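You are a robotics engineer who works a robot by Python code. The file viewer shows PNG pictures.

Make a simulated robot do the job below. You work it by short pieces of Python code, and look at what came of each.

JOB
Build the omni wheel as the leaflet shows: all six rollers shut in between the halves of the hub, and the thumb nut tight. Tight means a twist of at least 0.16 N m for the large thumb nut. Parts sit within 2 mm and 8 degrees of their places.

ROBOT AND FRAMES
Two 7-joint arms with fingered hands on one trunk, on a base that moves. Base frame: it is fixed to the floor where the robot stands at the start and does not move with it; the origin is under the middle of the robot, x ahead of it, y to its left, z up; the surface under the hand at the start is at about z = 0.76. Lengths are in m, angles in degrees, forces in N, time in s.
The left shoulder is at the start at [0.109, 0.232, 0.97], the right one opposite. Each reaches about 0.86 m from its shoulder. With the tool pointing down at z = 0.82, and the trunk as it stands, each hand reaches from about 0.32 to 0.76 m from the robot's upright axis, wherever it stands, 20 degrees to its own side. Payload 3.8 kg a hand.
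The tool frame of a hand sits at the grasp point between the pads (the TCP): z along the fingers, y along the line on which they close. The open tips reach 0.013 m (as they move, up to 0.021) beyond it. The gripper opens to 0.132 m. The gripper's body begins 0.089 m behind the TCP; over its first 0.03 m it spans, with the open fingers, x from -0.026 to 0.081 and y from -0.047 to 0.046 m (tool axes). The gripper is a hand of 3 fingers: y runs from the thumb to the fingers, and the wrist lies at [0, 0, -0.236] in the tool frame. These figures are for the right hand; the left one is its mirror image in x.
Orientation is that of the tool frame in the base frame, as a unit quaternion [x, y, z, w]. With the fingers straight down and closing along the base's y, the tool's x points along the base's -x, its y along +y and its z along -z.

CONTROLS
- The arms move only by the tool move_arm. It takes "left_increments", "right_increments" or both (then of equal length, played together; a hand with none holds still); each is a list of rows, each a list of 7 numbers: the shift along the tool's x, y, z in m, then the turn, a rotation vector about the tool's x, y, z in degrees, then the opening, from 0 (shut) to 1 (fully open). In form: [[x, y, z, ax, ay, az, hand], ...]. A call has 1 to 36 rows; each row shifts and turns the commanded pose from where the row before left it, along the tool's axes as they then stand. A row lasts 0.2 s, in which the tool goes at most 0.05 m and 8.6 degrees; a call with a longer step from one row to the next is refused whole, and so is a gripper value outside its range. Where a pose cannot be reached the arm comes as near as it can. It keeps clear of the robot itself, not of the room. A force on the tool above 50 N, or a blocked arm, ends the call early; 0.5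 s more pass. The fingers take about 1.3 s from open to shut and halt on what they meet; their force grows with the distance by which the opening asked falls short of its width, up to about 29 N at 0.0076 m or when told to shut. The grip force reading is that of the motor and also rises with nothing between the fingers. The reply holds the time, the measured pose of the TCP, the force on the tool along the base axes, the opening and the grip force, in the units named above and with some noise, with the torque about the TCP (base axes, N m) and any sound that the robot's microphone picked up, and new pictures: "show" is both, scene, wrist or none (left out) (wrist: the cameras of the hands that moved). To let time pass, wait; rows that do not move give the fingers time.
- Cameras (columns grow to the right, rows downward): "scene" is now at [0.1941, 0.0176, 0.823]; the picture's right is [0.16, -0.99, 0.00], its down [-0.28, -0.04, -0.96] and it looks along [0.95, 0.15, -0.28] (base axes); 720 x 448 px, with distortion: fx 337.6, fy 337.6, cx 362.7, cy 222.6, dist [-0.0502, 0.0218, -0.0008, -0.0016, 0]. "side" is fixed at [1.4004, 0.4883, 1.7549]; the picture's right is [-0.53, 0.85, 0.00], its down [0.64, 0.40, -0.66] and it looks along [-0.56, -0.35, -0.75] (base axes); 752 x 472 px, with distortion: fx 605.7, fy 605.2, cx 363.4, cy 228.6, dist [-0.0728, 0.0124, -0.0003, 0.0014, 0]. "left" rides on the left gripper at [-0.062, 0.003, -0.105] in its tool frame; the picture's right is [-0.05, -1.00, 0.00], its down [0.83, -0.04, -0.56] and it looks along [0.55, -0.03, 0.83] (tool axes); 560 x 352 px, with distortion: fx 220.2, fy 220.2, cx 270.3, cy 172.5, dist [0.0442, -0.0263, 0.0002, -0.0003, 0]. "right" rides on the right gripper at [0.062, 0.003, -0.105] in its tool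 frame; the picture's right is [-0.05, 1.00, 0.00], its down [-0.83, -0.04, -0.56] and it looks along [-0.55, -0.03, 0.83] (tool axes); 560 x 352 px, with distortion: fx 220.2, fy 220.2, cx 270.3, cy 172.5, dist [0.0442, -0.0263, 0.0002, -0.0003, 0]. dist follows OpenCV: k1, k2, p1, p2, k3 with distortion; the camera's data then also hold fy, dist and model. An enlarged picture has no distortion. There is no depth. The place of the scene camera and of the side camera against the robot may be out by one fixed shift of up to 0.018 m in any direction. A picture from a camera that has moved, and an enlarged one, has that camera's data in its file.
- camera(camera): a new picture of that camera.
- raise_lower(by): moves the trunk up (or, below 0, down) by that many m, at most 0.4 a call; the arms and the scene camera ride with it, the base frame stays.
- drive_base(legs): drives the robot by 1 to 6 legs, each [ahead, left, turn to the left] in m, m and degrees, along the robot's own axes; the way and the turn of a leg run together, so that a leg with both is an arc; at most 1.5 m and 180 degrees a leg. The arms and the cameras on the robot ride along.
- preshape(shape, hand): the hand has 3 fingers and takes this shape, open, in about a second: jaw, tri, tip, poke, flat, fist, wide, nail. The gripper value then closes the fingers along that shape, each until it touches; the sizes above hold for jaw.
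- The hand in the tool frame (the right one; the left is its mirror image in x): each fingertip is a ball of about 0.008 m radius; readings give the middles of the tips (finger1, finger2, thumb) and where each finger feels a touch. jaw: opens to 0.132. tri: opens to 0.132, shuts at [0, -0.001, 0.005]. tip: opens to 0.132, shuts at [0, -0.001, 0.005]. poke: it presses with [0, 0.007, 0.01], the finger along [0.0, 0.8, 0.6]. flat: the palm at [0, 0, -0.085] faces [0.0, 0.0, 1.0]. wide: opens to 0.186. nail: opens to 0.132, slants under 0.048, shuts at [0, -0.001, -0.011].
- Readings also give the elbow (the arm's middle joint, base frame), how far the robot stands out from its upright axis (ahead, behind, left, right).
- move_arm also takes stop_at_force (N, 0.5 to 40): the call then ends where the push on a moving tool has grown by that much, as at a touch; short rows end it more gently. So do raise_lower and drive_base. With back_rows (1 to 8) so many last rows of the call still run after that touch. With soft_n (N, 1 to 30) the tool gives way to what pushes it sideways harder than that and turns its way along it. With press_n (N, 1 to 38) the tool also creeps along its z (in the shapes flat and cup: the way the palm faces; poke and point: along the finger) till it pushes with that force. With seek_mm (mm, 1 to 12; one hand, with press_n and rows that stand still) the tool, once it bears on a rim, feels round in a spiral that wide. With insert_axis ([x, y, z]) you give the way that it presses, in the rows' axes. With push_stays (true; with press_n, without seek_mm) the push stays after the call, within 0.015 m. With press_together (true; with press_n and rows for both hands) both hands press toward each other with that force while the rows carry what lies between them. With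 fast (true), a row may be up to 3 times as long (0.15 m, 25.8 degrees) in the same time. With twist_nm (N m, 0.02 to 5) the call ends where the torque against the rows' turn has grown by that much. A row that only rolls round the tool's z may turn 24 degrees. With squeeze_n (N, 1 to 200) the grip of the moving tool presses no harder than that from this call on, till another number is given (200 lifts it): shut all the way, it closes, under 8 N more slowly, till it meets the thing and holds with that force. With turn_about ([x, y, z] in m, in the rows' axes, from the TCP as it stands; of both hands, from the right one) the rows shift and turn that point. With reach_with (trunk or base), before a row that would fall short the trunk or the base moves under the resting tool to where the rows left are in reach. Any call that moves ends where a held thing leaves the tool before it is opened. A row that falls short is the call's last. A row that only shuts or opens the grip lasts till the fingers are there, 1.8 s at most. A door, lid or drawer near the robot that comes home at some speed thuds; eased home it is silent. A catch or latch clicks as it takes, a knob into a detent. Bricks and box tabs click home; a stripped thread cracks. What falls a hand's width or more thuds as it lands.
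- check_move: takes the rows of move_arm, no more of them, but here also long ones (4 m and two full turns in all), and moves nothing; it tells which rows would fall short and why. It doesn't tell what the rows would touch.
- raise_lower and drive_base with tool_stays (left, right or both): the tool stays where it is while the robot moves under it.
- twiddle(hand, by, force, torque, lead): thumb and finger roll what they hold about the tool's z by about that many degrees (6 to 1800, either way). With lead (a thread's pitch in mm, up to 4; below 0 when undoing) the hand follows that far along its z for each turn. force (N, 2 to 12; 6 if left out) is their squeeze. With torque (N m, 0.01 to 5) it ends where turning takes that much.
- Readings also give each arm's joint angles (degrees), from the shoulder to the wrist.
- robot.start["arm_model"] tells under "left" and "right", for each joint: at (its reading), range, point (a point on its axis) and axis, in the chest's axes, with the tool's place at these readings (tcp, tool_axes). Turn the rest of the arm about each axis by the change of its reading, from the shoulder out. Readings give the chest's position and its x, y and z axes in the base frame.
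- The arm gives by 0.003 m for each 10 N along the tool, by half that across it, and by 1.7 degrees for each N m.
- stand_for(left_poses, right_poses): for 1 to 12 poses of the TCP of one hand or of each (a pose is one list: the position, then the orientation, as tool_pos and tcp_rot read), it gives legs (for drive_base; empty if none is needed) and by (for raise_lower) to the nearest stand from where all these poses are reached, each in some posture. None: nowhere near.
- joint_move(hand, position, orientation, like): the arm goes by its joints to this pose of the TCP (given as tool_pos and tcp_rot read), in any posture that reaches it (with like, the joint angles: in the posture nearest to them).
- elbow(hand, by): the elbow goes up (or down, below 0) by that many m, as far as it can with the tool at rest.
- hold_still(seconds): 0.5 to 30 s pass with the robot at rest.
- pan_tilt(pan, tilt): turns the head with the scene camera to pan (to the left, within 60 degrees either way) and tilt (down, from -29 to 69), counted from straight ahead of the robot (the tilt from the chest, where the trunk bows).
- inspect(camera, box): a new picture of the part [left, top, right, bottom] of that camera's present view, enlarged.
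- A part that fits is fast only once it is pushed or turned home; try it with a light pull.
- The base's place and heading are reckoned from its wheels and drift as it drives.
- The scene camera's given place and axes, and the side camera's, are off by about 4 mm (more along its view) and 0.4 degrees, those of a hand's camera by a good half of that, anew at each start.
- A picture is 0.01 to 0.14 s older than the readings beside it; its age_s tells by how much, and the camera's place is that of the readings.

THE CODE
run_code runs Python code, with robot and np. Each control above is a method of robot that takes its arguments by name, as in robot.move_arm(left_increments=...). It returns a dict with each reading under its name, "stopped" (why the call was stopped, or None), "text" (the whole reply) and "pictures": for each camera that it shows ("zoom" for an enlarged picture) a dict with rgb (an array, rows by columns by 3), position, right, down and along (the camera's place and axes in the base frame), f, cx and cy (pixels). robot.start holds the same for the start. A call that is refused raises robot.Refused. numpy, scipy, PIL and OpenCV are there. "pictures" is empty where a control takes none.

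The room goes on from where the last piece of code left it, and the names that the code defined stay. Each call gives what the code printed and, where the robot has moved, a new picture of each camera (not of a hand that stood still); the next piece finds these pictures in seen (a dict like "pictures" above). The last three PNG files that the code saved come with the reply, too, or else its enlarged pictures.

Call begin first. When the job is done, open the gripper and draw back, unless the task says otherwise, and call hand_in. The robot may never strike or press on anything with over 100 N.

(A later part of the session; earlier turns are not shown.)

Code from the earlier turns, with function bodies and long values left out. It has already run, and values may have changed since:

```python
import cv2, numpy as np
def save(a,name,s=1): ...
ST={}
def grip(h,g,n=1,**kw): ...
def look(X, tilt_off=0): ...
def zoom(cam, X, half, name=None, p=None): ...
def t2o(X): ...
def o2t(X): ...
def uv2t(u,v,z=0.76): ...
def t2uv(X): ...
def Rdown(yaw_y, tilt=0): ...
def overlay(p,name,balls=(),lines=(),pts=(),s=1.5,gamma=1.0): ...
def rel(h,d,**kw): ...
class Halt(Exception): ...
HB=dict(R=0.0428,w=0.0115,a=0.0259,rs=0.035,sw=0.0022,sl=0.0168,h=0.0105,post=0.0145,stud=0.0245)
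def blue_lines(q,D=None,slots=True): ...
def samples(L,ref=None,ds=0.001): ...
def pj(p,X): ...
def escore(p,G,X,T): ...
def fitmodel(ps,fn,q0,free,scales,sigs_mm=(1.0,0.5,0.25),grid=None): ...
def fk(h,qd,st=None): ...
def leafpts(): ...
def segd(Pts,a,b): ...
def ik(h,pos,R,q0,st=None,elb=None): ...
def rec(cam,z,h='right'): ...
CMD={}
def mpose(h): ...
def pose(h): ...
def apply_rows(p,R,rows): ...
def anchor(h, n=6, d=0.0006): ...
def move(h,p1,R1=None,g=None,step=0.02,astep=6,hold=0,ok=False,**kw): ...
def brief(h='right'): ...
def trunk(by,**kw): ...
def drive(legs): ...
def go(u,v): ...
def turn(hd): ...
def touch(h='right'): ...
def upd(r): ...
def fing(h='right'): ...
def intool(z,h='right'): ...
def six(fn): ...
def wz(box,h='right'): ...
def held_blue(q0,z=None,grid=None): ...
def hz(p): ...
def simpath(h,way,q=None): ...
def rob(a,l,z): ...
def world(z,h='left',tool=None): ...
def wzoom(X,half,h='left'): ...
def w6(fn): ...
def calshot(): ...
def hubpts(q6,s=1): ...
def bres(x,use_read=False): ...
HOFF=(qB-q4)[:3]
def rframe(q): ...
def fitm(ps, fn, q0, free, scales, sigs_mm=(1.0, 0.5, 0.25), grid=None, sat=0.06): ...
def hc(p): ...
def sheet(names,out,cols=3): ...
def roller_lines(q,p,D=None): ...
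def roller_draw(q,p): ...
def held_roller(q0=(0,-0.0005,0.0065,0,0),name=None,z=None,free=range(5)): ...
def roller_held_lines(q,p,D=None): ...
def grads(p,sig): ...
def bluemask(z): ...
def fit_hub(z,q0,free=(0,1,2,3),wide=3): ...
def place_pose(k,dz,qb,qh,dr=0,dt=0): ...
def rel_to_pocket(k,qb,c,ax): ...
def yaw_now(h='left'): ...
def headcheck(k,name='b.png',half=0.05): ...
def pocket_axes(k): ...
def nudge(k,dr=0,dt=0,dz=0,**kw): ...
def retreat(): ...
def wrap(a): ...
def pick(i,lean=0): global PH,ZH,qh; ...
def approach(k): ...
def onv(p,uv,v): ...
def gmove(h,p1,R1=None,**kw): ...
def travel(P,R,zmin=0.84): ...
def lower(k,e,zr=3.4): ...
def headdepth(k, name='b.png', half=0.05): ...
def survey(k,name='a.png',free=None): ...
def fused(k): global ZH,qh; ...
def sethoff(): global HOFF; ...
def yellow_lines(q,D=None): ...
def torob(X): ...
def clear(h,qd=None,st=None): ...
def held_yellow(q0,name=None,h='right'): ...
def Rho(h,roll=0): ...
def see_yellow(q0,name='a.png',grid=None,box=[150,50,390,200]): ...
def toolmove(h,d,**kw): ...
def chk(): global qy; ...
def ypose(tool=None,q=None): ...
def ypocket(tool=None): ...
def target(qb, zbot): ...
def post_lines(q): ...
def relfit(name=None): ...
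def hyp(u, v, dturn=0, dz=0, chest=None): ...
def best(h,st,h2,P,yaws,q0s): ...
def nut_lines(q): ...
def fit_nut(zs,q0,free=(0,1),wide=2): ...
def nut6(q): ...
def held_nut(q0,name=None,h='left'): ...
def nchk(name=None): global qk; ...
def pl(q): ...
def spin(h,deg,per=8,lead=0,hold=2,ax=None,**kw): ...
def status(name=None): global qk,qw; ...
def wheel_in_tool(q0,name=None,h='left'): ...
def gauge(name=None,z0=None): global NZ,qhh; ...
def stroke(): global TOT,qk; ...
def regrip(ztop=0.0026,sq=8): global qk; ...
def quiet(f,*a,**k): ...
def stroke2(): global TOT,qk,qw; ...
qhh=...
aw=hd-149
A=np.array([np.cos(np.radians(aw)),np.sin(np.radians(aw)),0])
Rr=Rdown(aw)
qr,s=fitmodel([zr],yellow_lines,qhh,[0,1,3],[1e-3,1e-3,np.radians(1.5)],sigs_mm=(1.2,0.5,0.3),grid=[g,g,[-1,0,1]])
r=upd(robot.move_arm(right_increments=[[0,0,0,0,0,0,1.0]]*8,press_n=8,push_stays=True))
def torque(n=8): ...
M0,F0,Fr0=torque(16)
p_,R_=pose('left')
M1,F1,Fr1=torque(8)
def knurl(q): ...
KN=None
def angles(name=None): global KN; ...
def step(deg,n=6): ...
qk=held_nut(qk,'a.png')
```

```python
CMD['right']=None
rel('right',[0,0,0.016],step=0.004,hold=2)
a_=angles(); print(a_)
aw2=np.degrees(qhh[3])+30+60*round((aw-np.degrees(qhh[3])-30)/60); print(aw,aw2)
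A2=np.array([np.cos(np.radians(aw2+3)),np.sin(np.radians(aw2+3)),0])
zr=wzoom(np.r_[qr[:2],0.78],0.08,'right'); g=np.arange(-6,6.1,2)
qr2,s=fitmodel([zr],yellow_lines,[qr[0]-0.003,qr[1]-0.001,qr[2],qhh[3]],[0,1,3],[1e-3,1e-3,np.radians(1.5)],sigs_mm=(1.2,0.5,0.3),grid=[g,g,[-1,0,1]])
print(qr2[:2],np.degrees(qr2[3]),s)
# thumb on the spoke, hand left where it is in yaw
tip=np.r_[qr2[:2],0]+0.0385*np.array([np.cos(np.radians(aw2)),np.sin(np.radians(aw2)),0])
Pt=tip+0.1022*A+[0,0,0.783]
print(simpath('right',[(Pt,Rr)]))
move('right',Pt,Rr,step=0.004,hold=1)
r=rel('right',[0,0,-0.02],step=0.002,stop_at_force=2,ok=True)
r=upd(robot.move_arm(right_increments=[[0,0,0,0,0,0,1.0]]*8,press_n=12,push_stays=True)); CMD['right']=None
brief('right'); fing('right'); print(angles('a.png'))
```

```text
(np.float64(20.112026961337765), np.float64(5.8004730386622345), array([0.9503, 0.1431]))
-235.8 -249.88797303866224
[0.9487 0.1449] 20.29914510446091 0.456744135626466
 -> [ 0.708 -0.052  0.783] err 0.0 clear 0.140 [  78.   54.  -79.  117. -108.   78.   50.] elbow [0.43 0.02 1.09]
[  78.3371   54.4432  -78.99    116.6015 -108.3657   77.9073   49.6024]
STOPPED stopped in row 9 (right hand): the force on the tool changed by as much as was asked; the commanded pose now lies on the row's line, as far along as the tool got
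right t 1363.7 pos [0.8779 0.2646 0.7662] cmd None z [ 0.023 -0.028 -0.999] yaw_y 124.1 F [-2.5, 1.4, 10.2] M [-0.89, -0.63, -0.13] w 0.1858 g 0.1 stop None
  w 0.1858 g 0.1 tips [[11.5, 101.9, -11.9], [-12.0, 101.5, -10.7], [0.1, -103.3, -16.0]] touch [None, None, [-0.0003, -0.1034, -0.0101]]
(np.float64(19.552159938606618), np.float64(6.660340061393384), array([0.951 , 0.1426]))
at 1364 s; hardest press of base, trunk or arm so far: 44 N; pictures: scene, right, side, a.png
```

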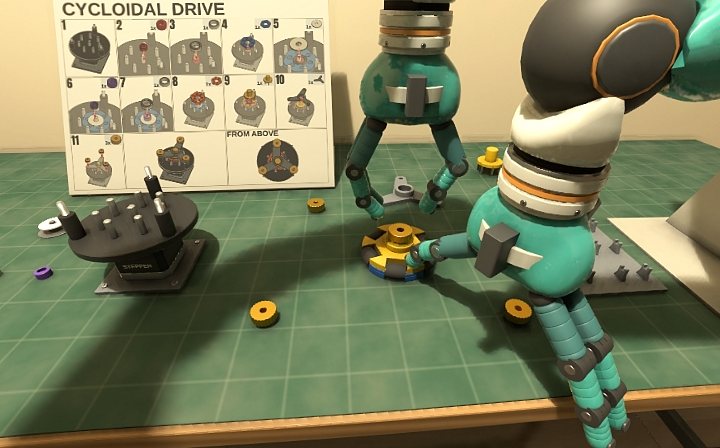

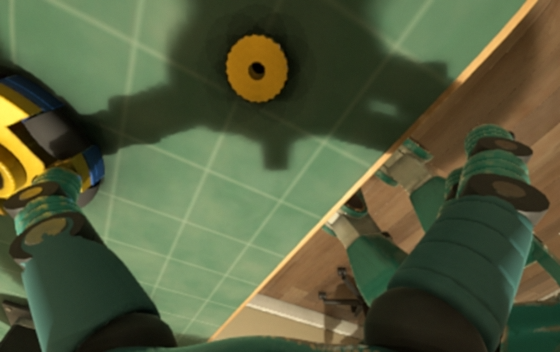

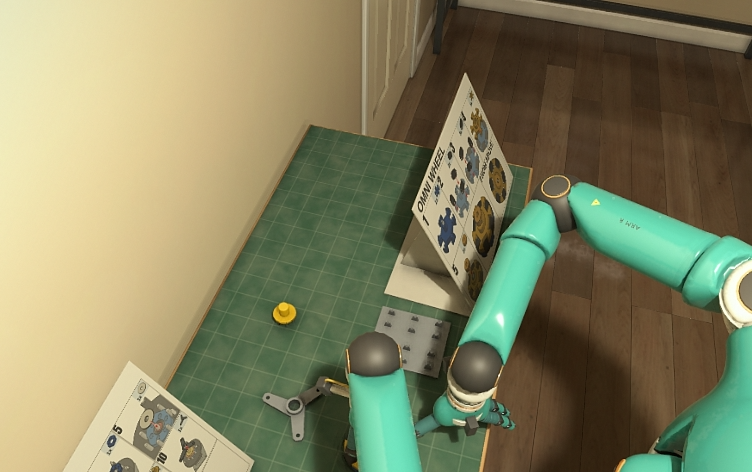

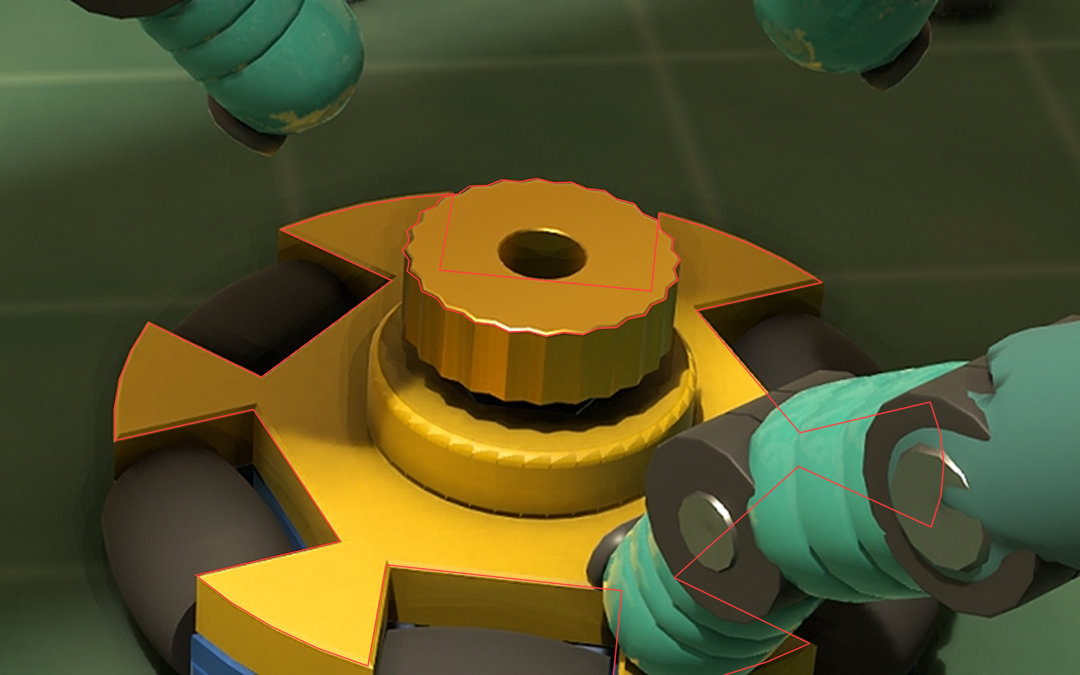

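```python
quiet(spin,'left',-25,per=8,hold=1); anchor('left',4)
qw=wheel_in_tool(qhh); p_,R_=pose('left'); w=R_.inv().apply(qw[:3]-p_)
move('left',p_+R_.apply([w[0]-0.001,w[1]-0.0011,w[2]-0.0286-0.006]),R_,step=0.005,hold=1,stop_at_force=4)
grip('left',0.27,2)
for k in range(2):
    qw=wheel_in_tool(qw); p_,R_=pose('left'); w=R_.inv().apply(qw[:3]-p_)
    qk=held_nut([w[0],w[1],w[2]-0.0286,0,0])
    d=0.5*(qk[:3]+w-[0,0,0.0286])-[0.001,0.0011,0.0020]
    move('left',p_+R_.apply(d),R_,step=0.002,hold=2,stop_at_force=4)
M0,F0,Fr0=torque(16); print('baseline',M0,F0,Fr0,touch('left'))
grip('left',0.05,1,squeeze_n=20); grip('left',0.05,4); fing('left'); qk=held_nut([0.001,0.0011,0.002,0,0],'a.png')
print(torque(6),angles())
for i in range(6):
    if step(3,8)>0.19: break
fing('left'); print(ST.get('heard'))
```

```text
wheel [0.9483 0.1436 0.7715] 20.42 s 0.77 in tool [ 1.53 -1.22 64.68]
wheel [0.9485 0.1433 0.7714] 20.11 s 0.66 in tool [ 0.7   1.18 34.66]
t 1369.8 nut in left [1.59 0.74 7.44] [-0.1 -0.9] s 0.74 w 0.0356 g 0.0
wheel [0.948  0.1426 0.7717] 20.11 s 0.64 in tool [ 0.06  0.62 29.62]
t 1371.1 nut in left [0.85 0.13 2.28] [-0.1 -0.9] s 0.73 w 0.0356 g 0.0
baseline [-0.0006 -0.0031 -0.0006] [-0.0313 -0.0044  0.0075] [-1.8188  1.2394 11.6094] None
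  w 0.0184 g 20.2 tips [[-12.3, 15.8, 4.9], [11.6, 17.2, 5.2], [0.3, -16.6, 3.7]] touch [[-0.0081, 0.0114, 0.0047], [0.0094, 0.0133, 0.0051], [0.0007, -0.0119, 0.0038]]
t 1382.1 nut in left [2.93 0.87 3.43] [-0.   0.9] s 0.60 w 0.0184 g 20.2
(array([ 0.0067, -0.01  ,  0.0367]), array([-0.21  , -1.1183, -0.0533]), array([-1.5017,  1.1683, 11.6467])) (np.float64(19.55908111720706), np.float64(6.074512632792942), array([0.951 , 0.1427]))
yaw 21.3 Mz first 0.11 mean 0.113 F [-1.2 -1.5 -0. ] Fr [-1.1  1.  11.5] wheel 18.5 knurl-wheel 5.5 [0.9503 0.1425] w 0.0182 
yaw 18.6 Mz first 0.16 mean 0.144 F [-2.4 -0.1 -0.1] Fr [ 0.3  0.6 11.3] wheel 15.5 knurl-wheel 5.8 [0.9511 0.142 ] w 0.0182 
yaw 15.5 Mz first 0.15 mean 0.151 F [-3.6 -1.7  0. ] Fr [ 1.4  0.8 11.2] wheel 14.4 knurl-wheel 6.4 [0.9503 0.142 ] w 0.0182 
yaw 12.3 Mz first 0.16 mean 0.156 F [-3.5 -1.1  0. ] Fr [ 1.7  0.6 11.3] wheel 14.3 knurl-wheel 4.4 [0.9504 0.1421] w 0.0186 
yaw 9.5 Mz first 0.18 mean 0.128 F [-3.3  0.3  0.1] Fr [ 1.6  1.1 11.7] wheel 14.5 knurl-wheel 3.5 [0.9504 0.1419] w 0.0183 
yaw 6.2 Mz first 0.17 mean 0.127 F [-3.1  0.1 -0.1] Fr [ 2.9  0.1 11.9] wheel 11.9 knurl-wheel 2.8 [0.9507 0.1414] w 0.0185 
  w 0.0185 g 20.2 tips [[-12.3, 15.8, 4.9], [11.8, 16.0, 5.5], [0.3, -16.6, 3.7]] touch [[-0.0081, 0.0121, 0.0049], [0.0078, 0.0123, 0.0051], [-0.0002, -0.0124, 0.004]]
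None
at 1415 s; hardest press of base, trunk or arm so far: 44 N; pictures: scene, right, left, side, a.png, b.png
```

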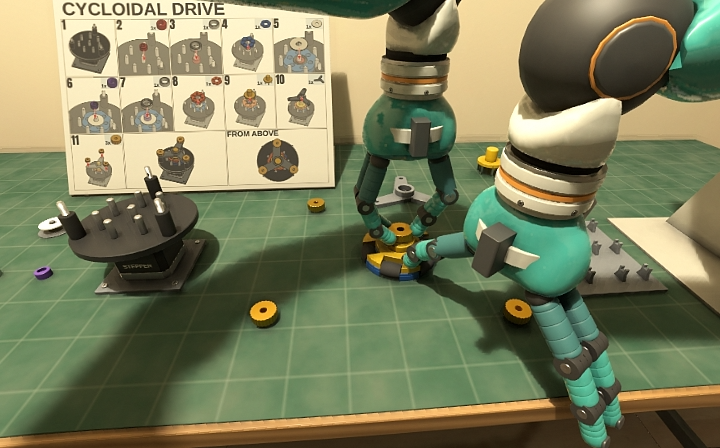

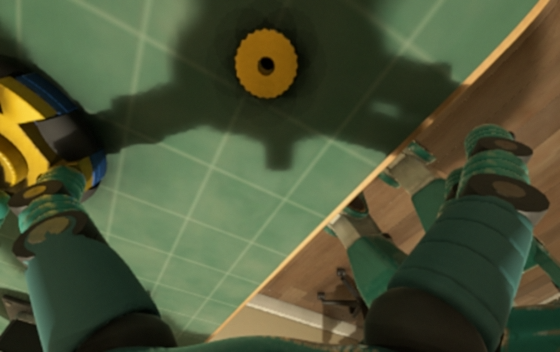

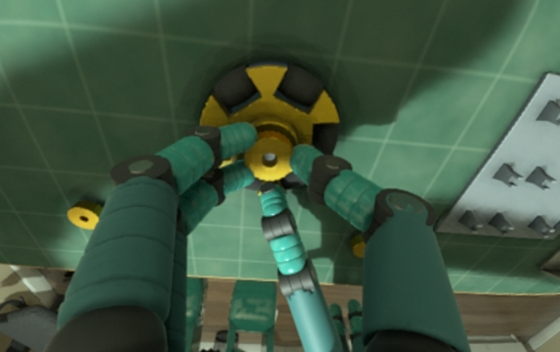

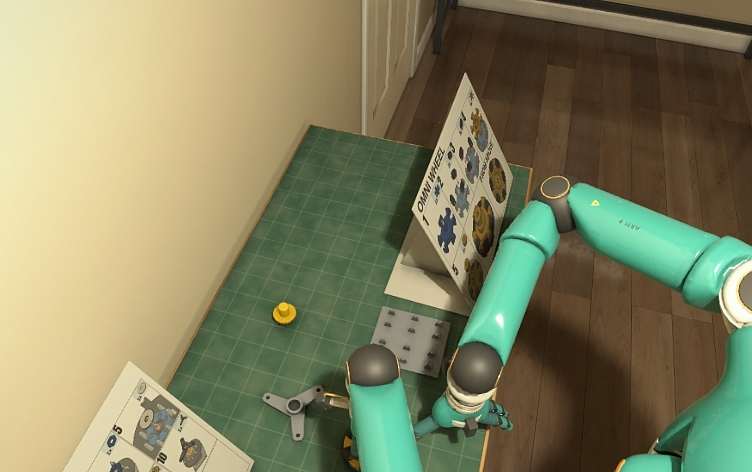

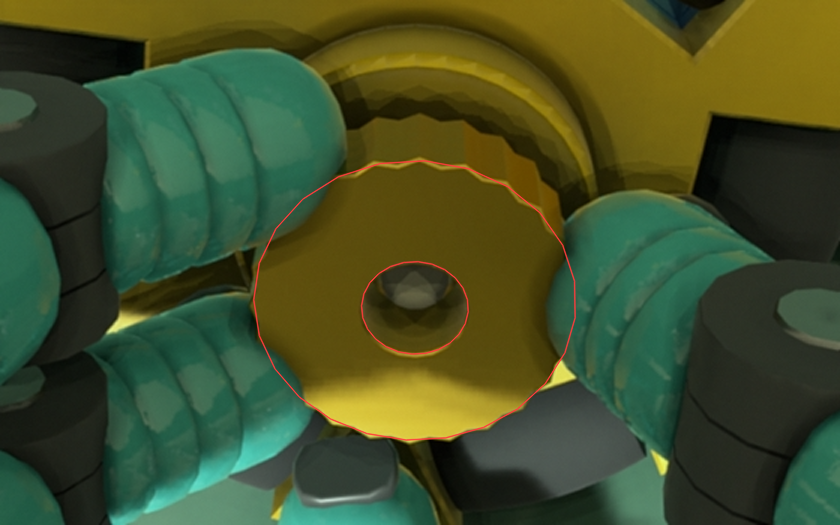

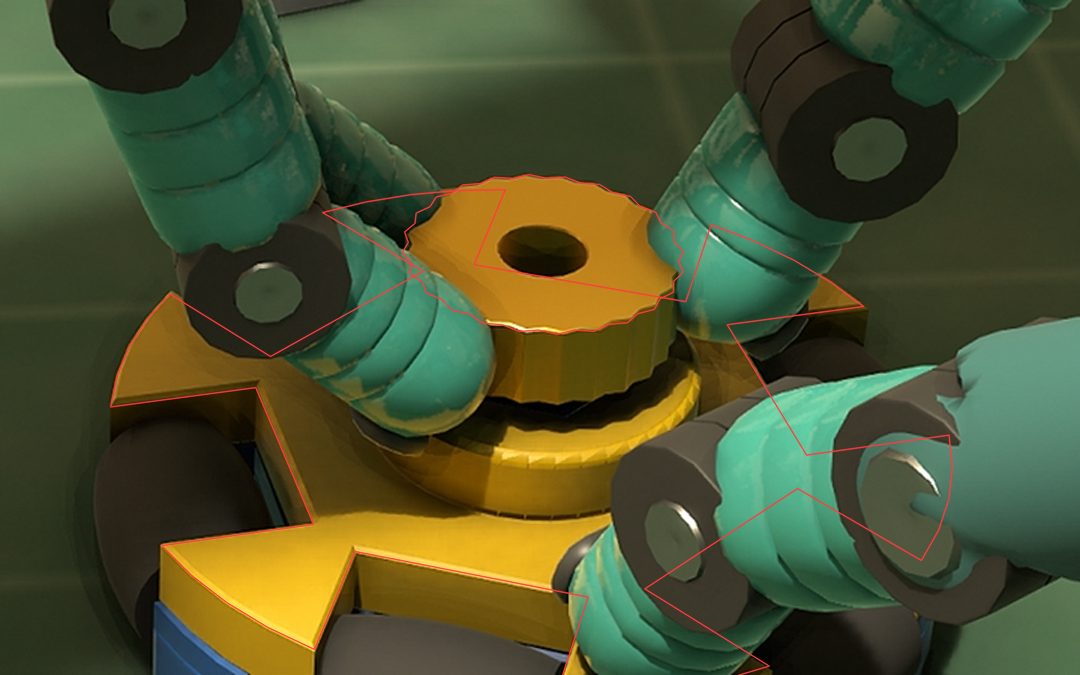

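```python
def blue_side(q):
    # upright corner edges of the blue spokes that face the head camera; q as for the yellow half
    L=[];R_,w_=HB['R'],HB['w']; a0=np.arcsin(w_/R_)
    for k,s in BSEL:
        t=q[3]+k*np.pi/3+s*a0; x,y=q[0]+R_*np.cos(t),q[1]+R_*np.sin(t)
        L.append(np.array([[x,y,q[2]-0.0005],[x,y,q[2]-0.010]]))
    return L
def angles(name=None):
    global BSEL
    z=hc(zoom('scene',np.r_[qhh[:2],0.777]-HOFF,0.066))
    q,s=fitmodel([z],yellow_lines,qhh,[0,1,3],[1e-3,1e-3,np.radians(1.5)],sigs_mm=(0.8,0.3,0.15),grid=[[-2,0,2],[-2,0,2],np.arange(-8,8,1.5)]); qhh[:]=q
    n,s2=fitmodel([z],nut_lines,[q[0],q[1],0.8003,0.0138,0.00458],[0,1],[1e-3]*2,sigs_mm=(0.4,0.2))
    k,s3=fitmodel([z],knurl,[n[0],n[1],n[2],0],[3],[np.radians(3)],sigs_mm=(0.15,0.1),grid=[np.arange(0,5,0.25)])
    ac=np.arctan2(*(z['position']-q[:3])[[1,0]]); a0=np.arcsin(HB['w']/HB['R'])
    BSEL=[(kk,s) for kk in range(6) for s in(1,-1) if np.cos(q[3]+kk*np.pi/3+s*a0-ac)>0.55]
    b,s4=fitmodel([bluemask(z)],blue_side,q,[3],[np.radians(1.5)],sigs_mm=(0.3,0.15),grid=[np.arange(-3,3.1,0.5)])
    if name: overlay(z,name,lines=yellow_lines(q)+knurl(k)+blue_side(b),s=1.6,gamma=0.8)
    return [round(float(v),1) for v in (np.degrees(q[3]),np.degrees(k[3]-q[3])%15,np.degrees(b[3]-q[3]),np.degrees(k[3]-b[3])%15)]
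def step(deg,n=4,per=1.5):
    quiet(spin,'left',deg,per=per,hold=0,twist_nm=0.15)
    m1=ST['left_moment'][2]; st=ST['stopped']; M,F,Fr=torque(n); a=angles('b.png')
    print('yaw %.1f'%yaw_now('left'),'Mz first %.2f mean %.3f'%(m1,M[2]-M0[2]),'F',F.round(1),'Fr',Fr.round(1),'yellow,nut-yel,blue-yel,nut-blue',a,'w',ST['left_width'],st or '',ST.get('heard') or '')
    return M[2]-M0[2]
print(angles('a.png'))
for i in range(4):
    if step(4.5)>0.25: break
fing('left')
```

```text
[11.2, 3.4, -0.7, 4.1]
yaw 1.8 Mz first 0.23 mean 0.196 F [-4.   0.3  0.1] Fr [ 3.4 -0.3 11.9] yellow,nut-yel,blue-yel,nut-blue [10.3, 6.9, -0.8, 7.7] w 0.0185  
yaw -2.6 Mz first 0.28 mean 0.228 F [-4.3  0.7 -0.1] Fr [ 2.9  0.4 11.7] yellow,nut-yel,blue-yel,nut-blue [8.8, 4.7, -0.6, 5.3] w 0.0185  
yaw -7.1 Mz first 0.23 mean 0.206 F [-4.8  0.9 -0.1] Fr [ 4.5 -0.6 11.3] yellow,nut-yel,blue-yel,nut-blue [6.5, 4.0, -1.5, 5.6] w 0.0184  
yaw -11.4 Mz first 0.29 mean 0.268 F [-5.3  0.6  0.1] Fr [ 4.4 -0.4 11.8] yellow,nut-yel,blue-yel,nut-blue [4.7, 3.4, -1.4, 4.8] w 0.0184  
  w 0.0184 g 20.0 tips [[-12.1, 17.3, 5.0], [11.4, 14.8, 4.3], [0.3, -16.6, 3.7]] touch [[-0.0086, 0.0131, 0.0051], [0.0081, 0.0112, 0.0052], [-0.0001, -0.0136, 0.0042]]
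at 1427 s; hardest press of base, trunk or arm so far: 44 N; pictures: scene, left, side, a.png, b.png
```

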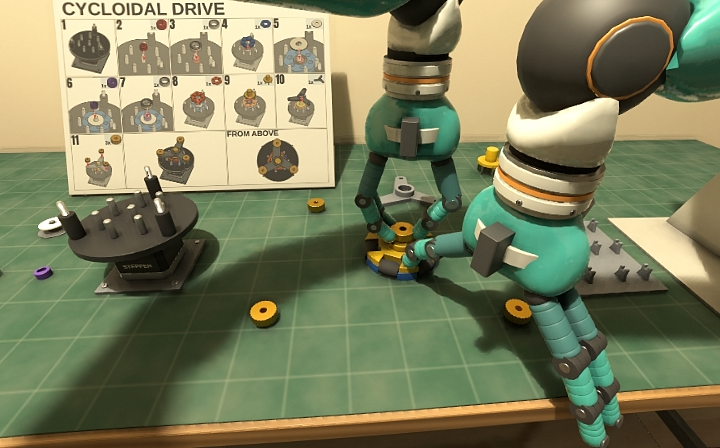

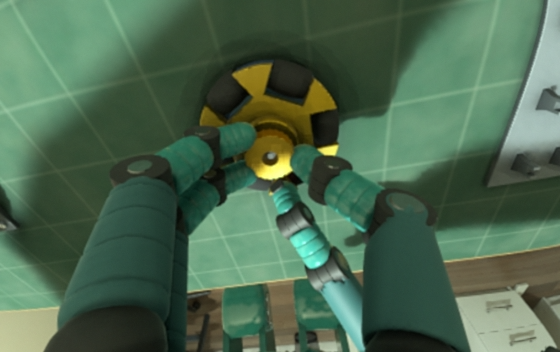

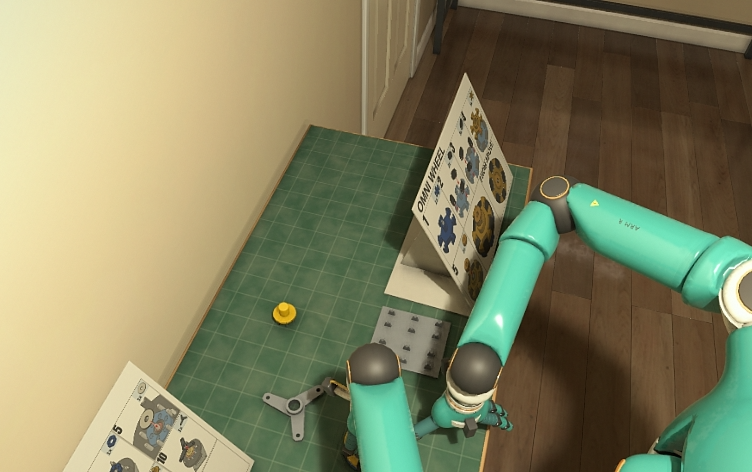

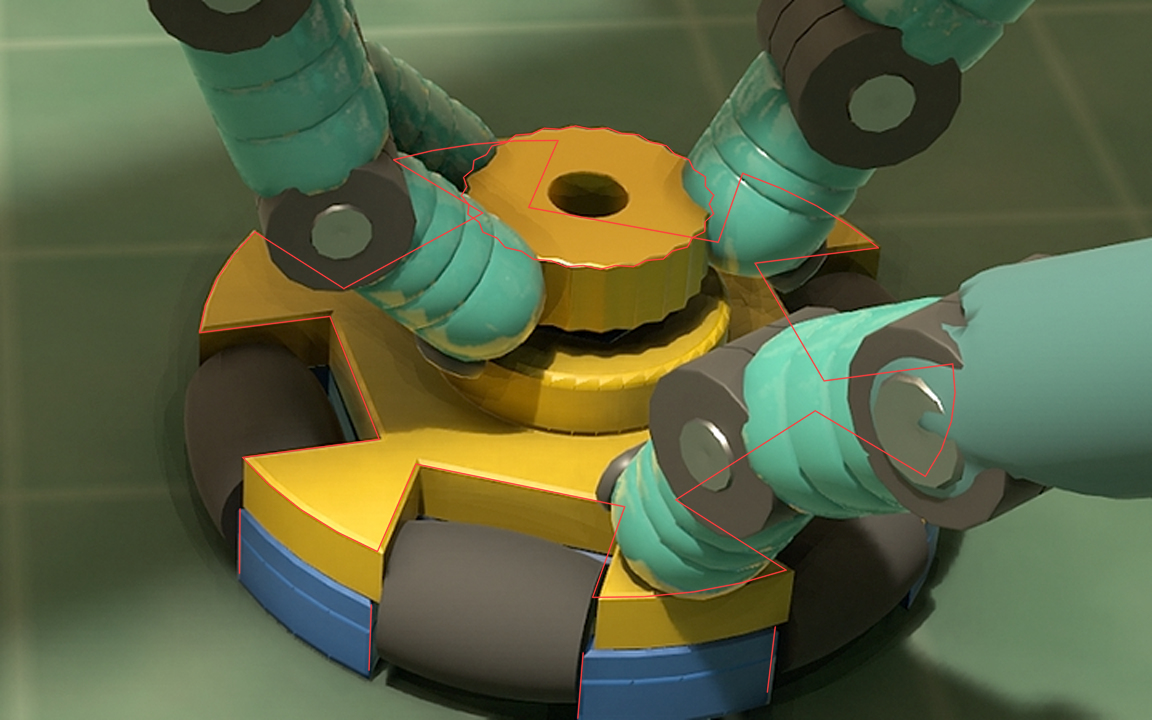

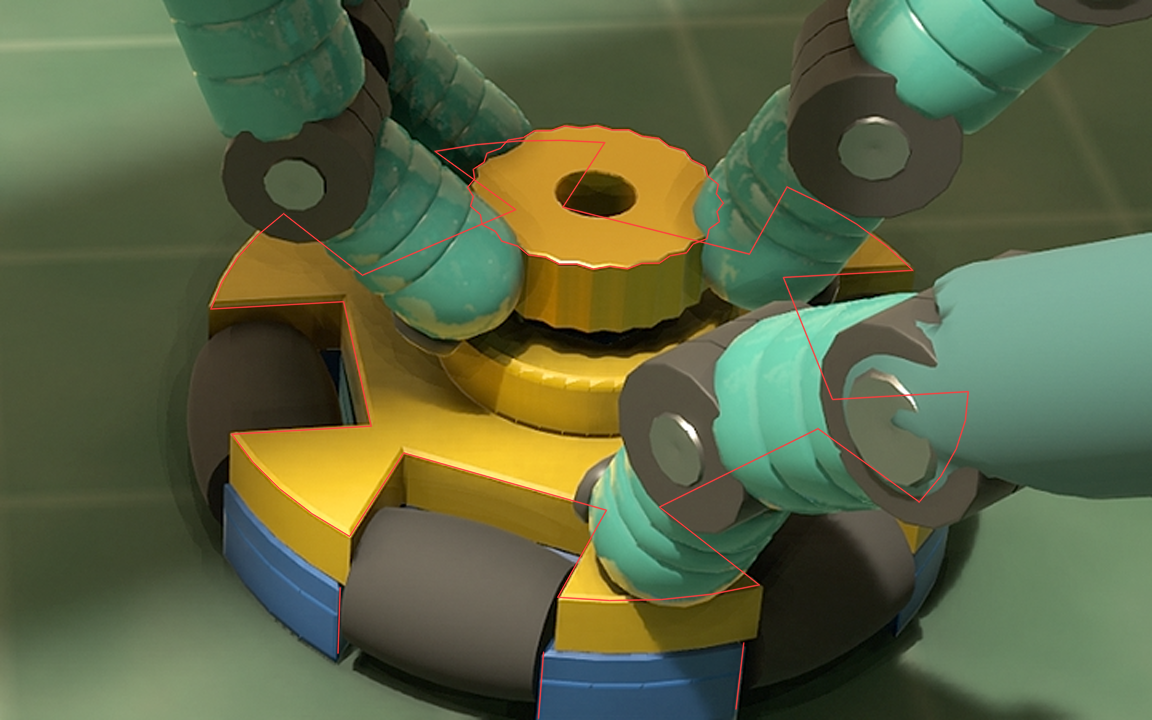

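```python
for g in (0.12,0.17,0.22,0.30): grip('left',g,1)
grip('left',0.30,2); print('released',angles(),angles())
CMD['left']=None; rel('left',[0,0,0.04],step=0.006,hold=1,stop_at_force=5)
CMD['right']=None; rel('right',[0,0,0.02],step=0.003,hold=1); rel('right',[0,0,0.06],step=0.015)
print(ST.get('heard'))
W=[(pose('right')[0]+0.06*A+[0,0,0.06],Rr)]
simpath('right',W); gmove('right',*W[0],step=0.02)
print(angles('a.png'),angles()); gauge()
rel('left',[0,0,0.04],step=0.015,hold=1)
p_,R_=pose('left'); move('left',p_+R_.apply([0.045,0,0]),R_,step=0.015,hold=1)
z=wzoom(np.r_[qw[:2],0.78],0.085,'left'); overlay(z,'b.png',s=2,gamma=0.7)
```

```text
released [3.7, 3.4, -1.6, 5.1] [3.8, 1.4, -1.6, 3.0]
None
 -> [ 0.677 -0.003  0.899] err 0.0 clear 0.178 [ 85.  68. -70. 135. -94.  86.  55.] elbow [0.38 0.05 1.16]
min clearance 0.171
[4.4, 3.0, -1.4, 4.4] [4.4, 2.7, -1.4, 4.0]
gauge wheel [0.9466 0.1419] 4.4 s 0.80 nut top over yellow bottom 28.68 s 0.77
at 1442 s; hardest press of base, trunk or arm so far: 44 N; pictures: scene, right, left, side, a.png, b.png
```

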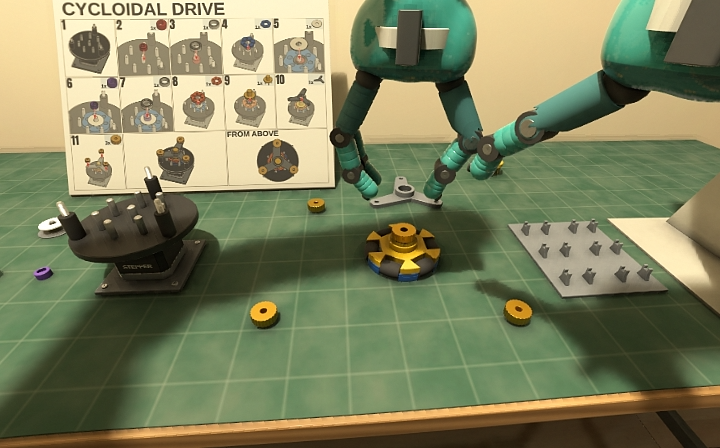

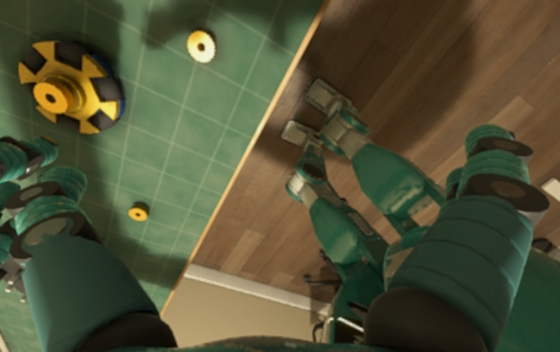

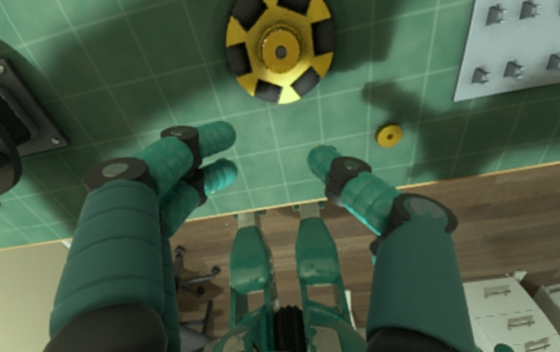

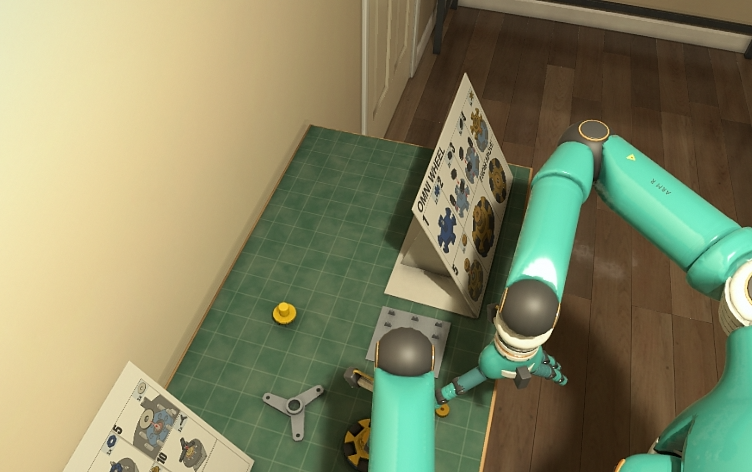

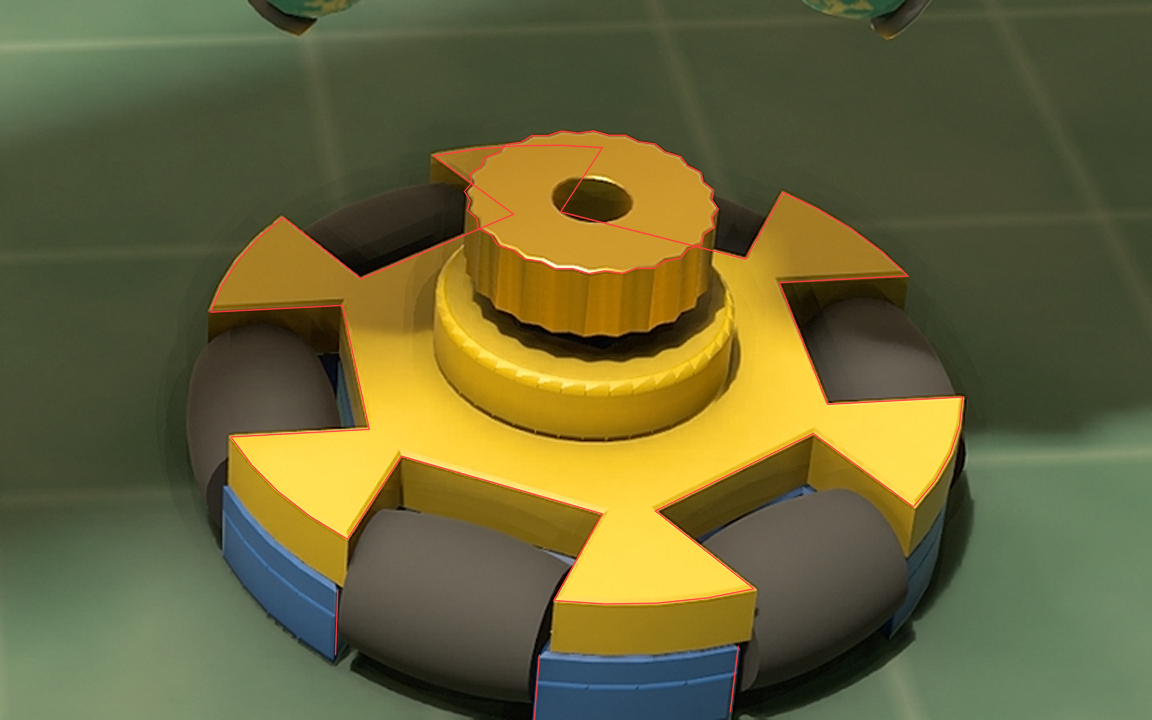

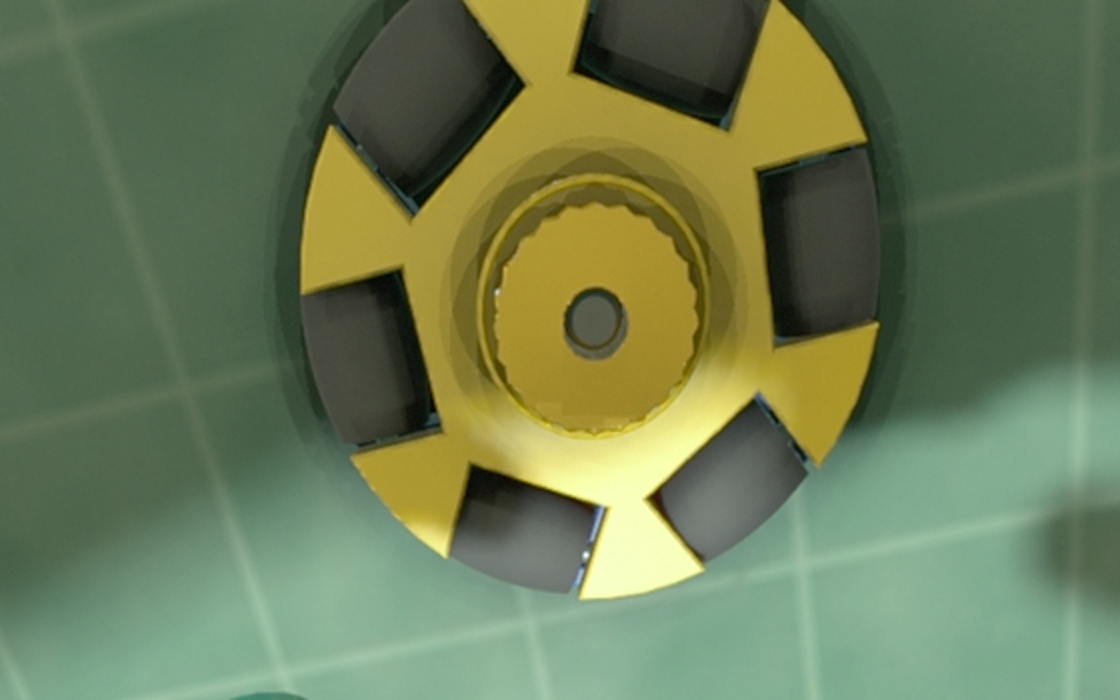

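```python
hd=ST['robot x, y, heading'][2]
gmove('left',pose('left')[0]+rob(0,0.08,0.06)-rob(0,0,0),step=0.02,seg=0.05)
W=[(rob(0.38,0.25,1.08),Rdown(hd+90))]; simpath('left',W); gmove('left',*W[0],step=0.03,seg=0.06)
upd(robot.preshape(shape='jaw',hand='left')); grip('left',0.8,2)
upd(robot.preshape(shape='jaw',hand='right')); grip('right',0.8,2)
W=[(rob(0.38,-0.25,1.08),Rdown(hd-90))]; simpath('right',W); gmove('right',*W[0],step=0.03,seg=0.06)
ph=hc(look(t2o(uv2t(0.78,-0.25)))); save(ph['rgb'],'a.png')
go(0.82,0.60)
print(t2uv(o2t(pose('left')[0])),t2uv(o2t(pose('right')[0])),t2uv(o2t(ST['left_elbow'])),t2uv(o2t(ST['right_elbow'])))
trunk(-0.10); print(t2uv(o2t(pose('left')[0])),t2uv(o2t(pose('right')[0])),clear('right'),clear('left'))
```

```text
min clearance 0.317
 -> [ 1.096 -0.041  1.08 ] err 0.0 clear 0.338 [ 93.  82. -48. 121. -69. 105. -25.] elbow [1.34 0.11 1.23]
min clearance 0.344
 -> [ 0.596 -0.045  1.08 ] err 0.0 clear 0.211 [ 97.  83. -53. 121. -68. 102. -26.] elbow [0.35 0.1  1.24]
min clearance 0.211
drive None [0.8216 0.5952 0.    ] -74.63090205092674
[1.0724 0.2203 1.0784] [0.5734 0.2179 1.0778] [1.3214 0.3685 1.2358] [0.3263 0.366  1.2431]
[1.0722 0.2208 0.9797] [0.5729 0.2181 0.9806] (np.float64(0.363965297014756), np.float64(0.7465746852850546)) (np.float64(0.3907454009628411), np.float64(0.7482419146149191))
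at 1462 s; hardest press of base, trunk or arm so far: 44 N; pictures: scene, right, left, side, a.png
```

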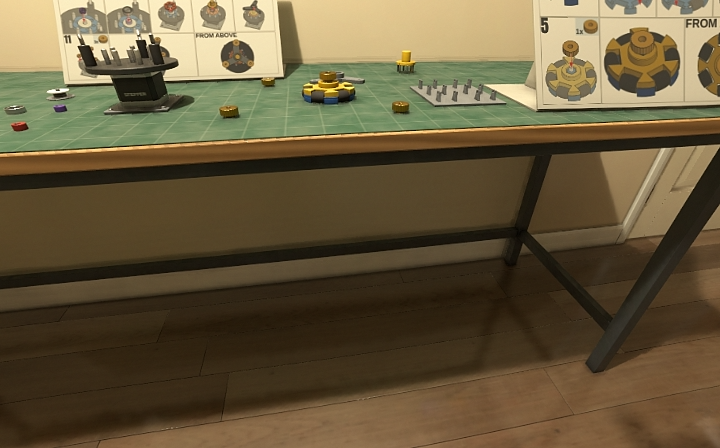

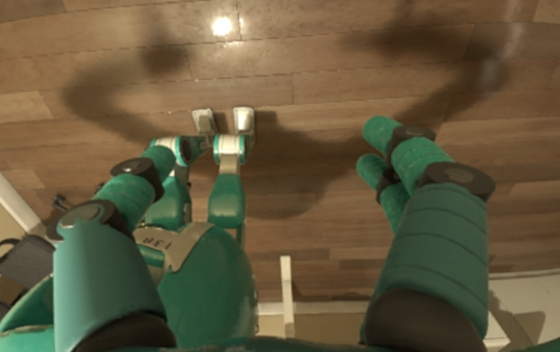

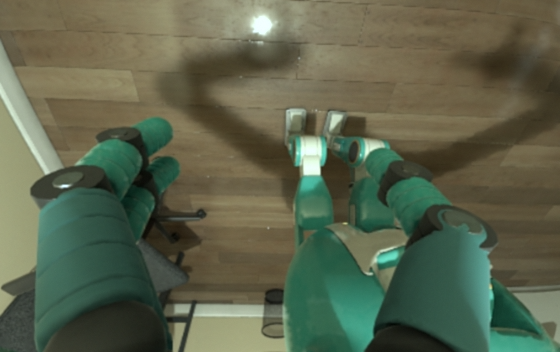

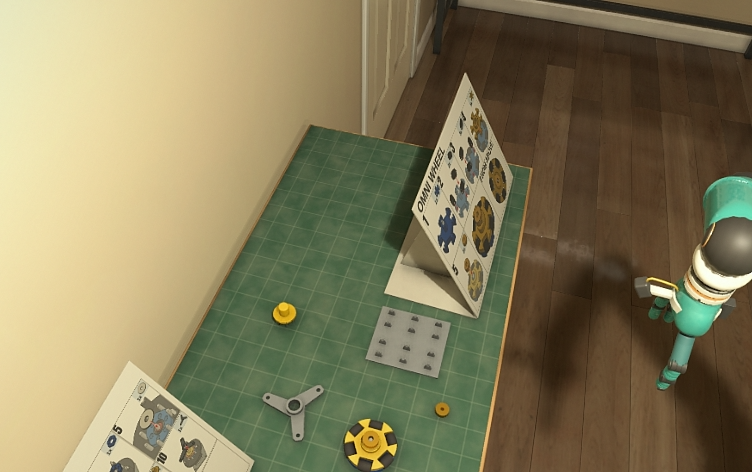

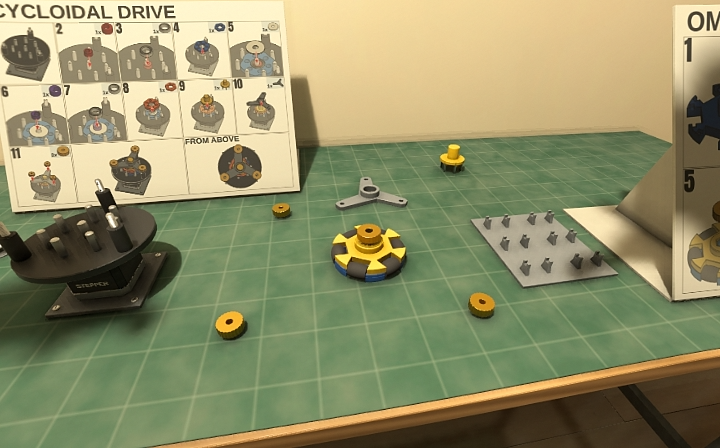

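```python
trunk(-0.075); sethoff(); print(t2uv(o2t(pose('left')[0])),t2uv(o2t(pose('right')[0])),clear('right'),clear('left'))
X=np.r_[qhh[:2],0.782]
look(X); ph=look(X); print(ph['position'])
z=zoom('scene',X-HOFF,0.065); overlay(z,'a.png',s=2,gamma=0.7)
z=zoom('side',o2t(X),0.12); overlay(z,'b.png',s=1.5)
```

```text
[1.0742 0.2199 0.9038] [0.5732 0.2193 0.9049] (np.float64(0.32561548006265656), np.float64(0.7443796659268064)) (np.float64(0.33463703829354513), np.float64(0.7477339714408389))
[0.9613 0.7236 0.8626]
at 1466 s; hardest press of base, trunk or arm so far: 44 N; pictures: scene, right, left, side, a.png, b.png
```

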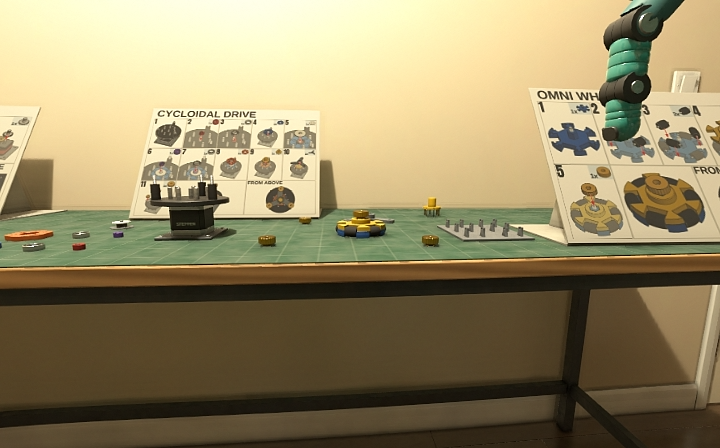

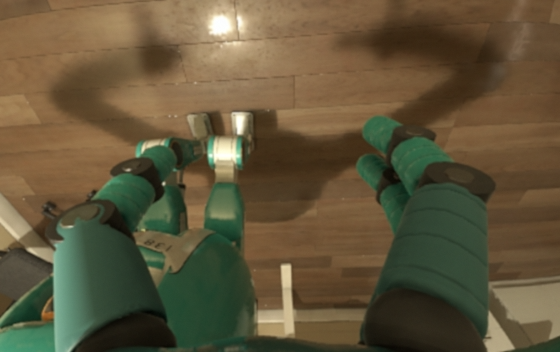

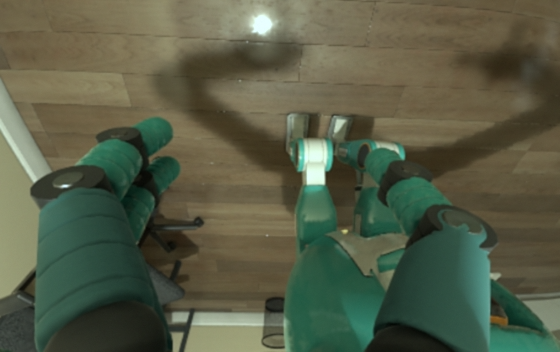

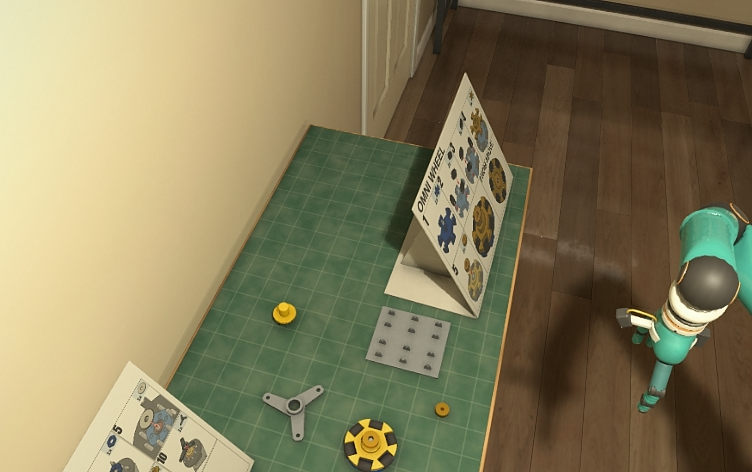

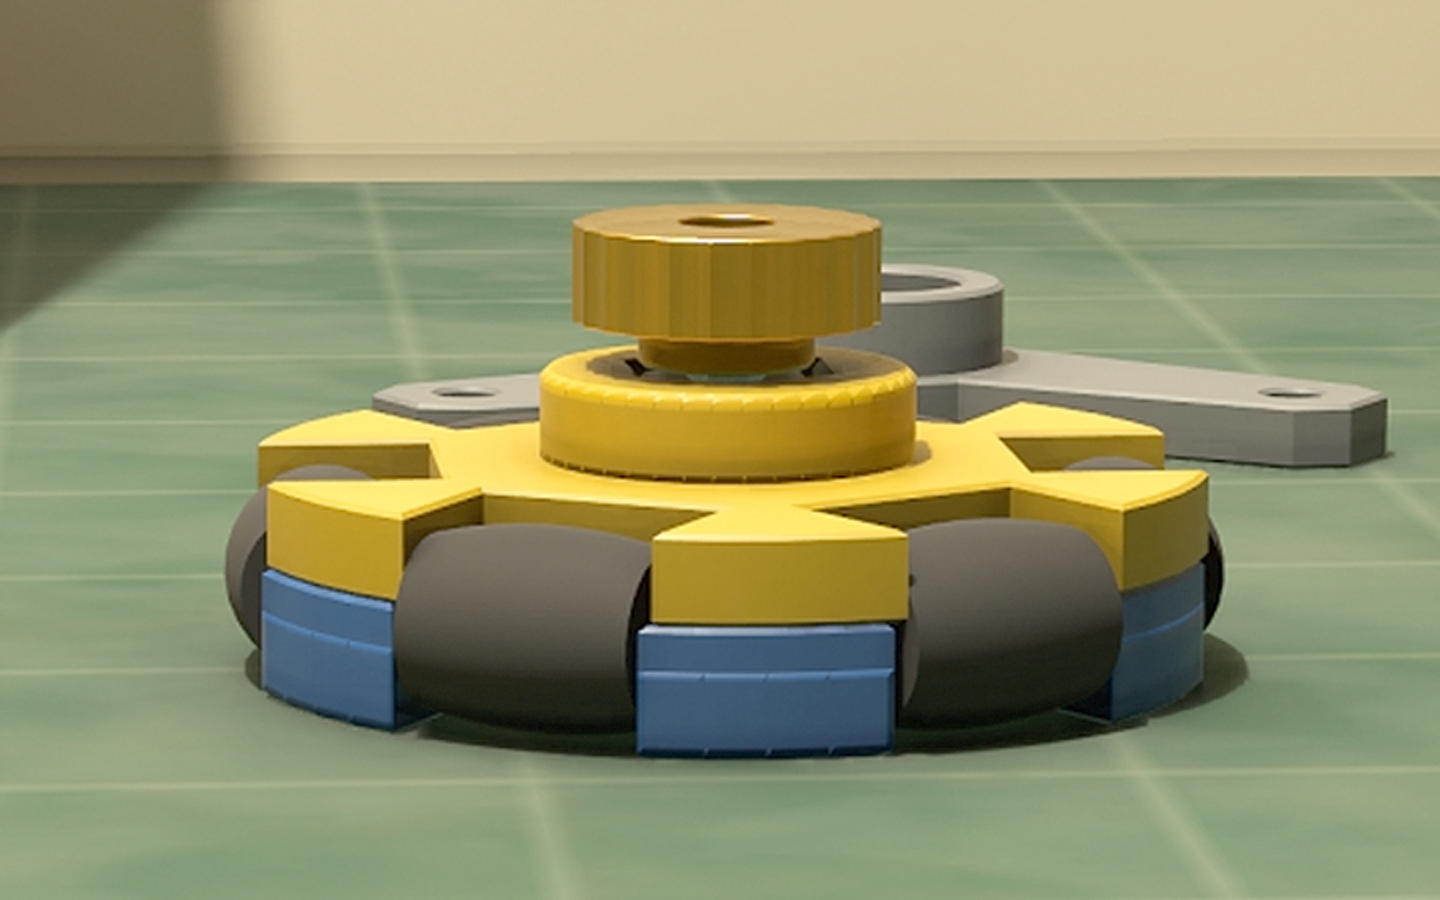

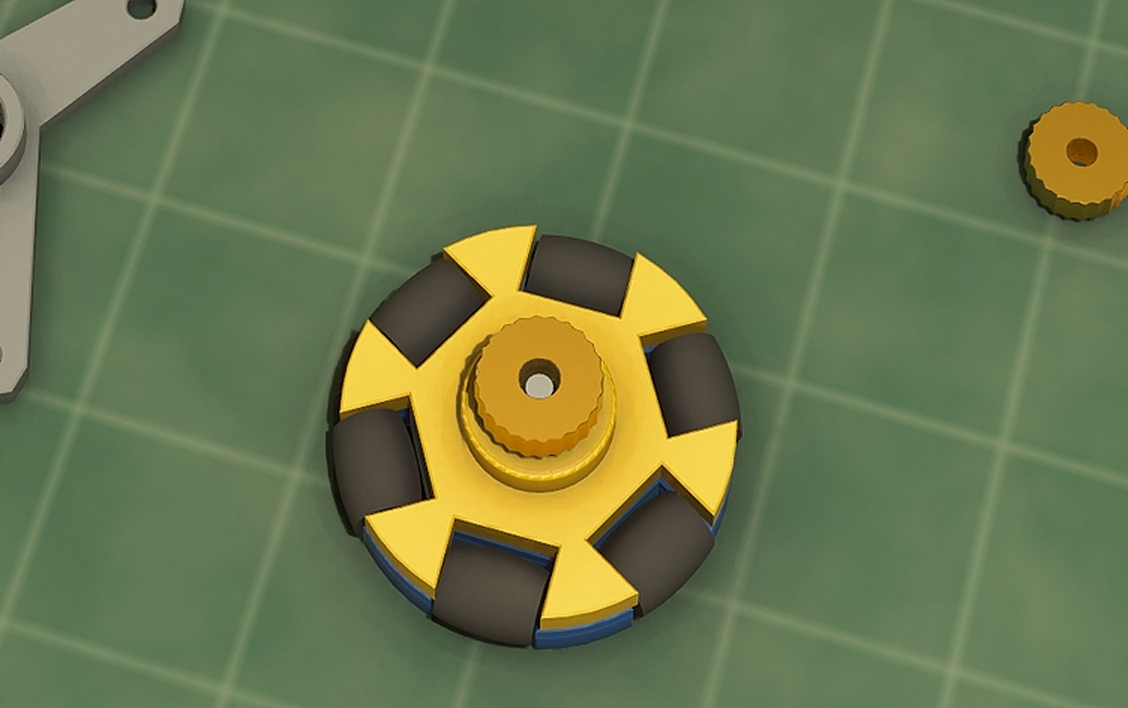

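```python
ph=look(t2o(uv2t(0.25,-0.09,0.85))); save(ph['rgb'],'a.png')
zl=zoom('scene',t2o(uv2t(0.265,-0.085,0.835))-HOFF,0.125,p=ph); overlay(zl,'b.png',s=2,gamma=0.7)
```

```text
at 1468 s; hardest press of base, trunk or arm so far: 44 N; pictures: scene, side, a.png, b.png
```

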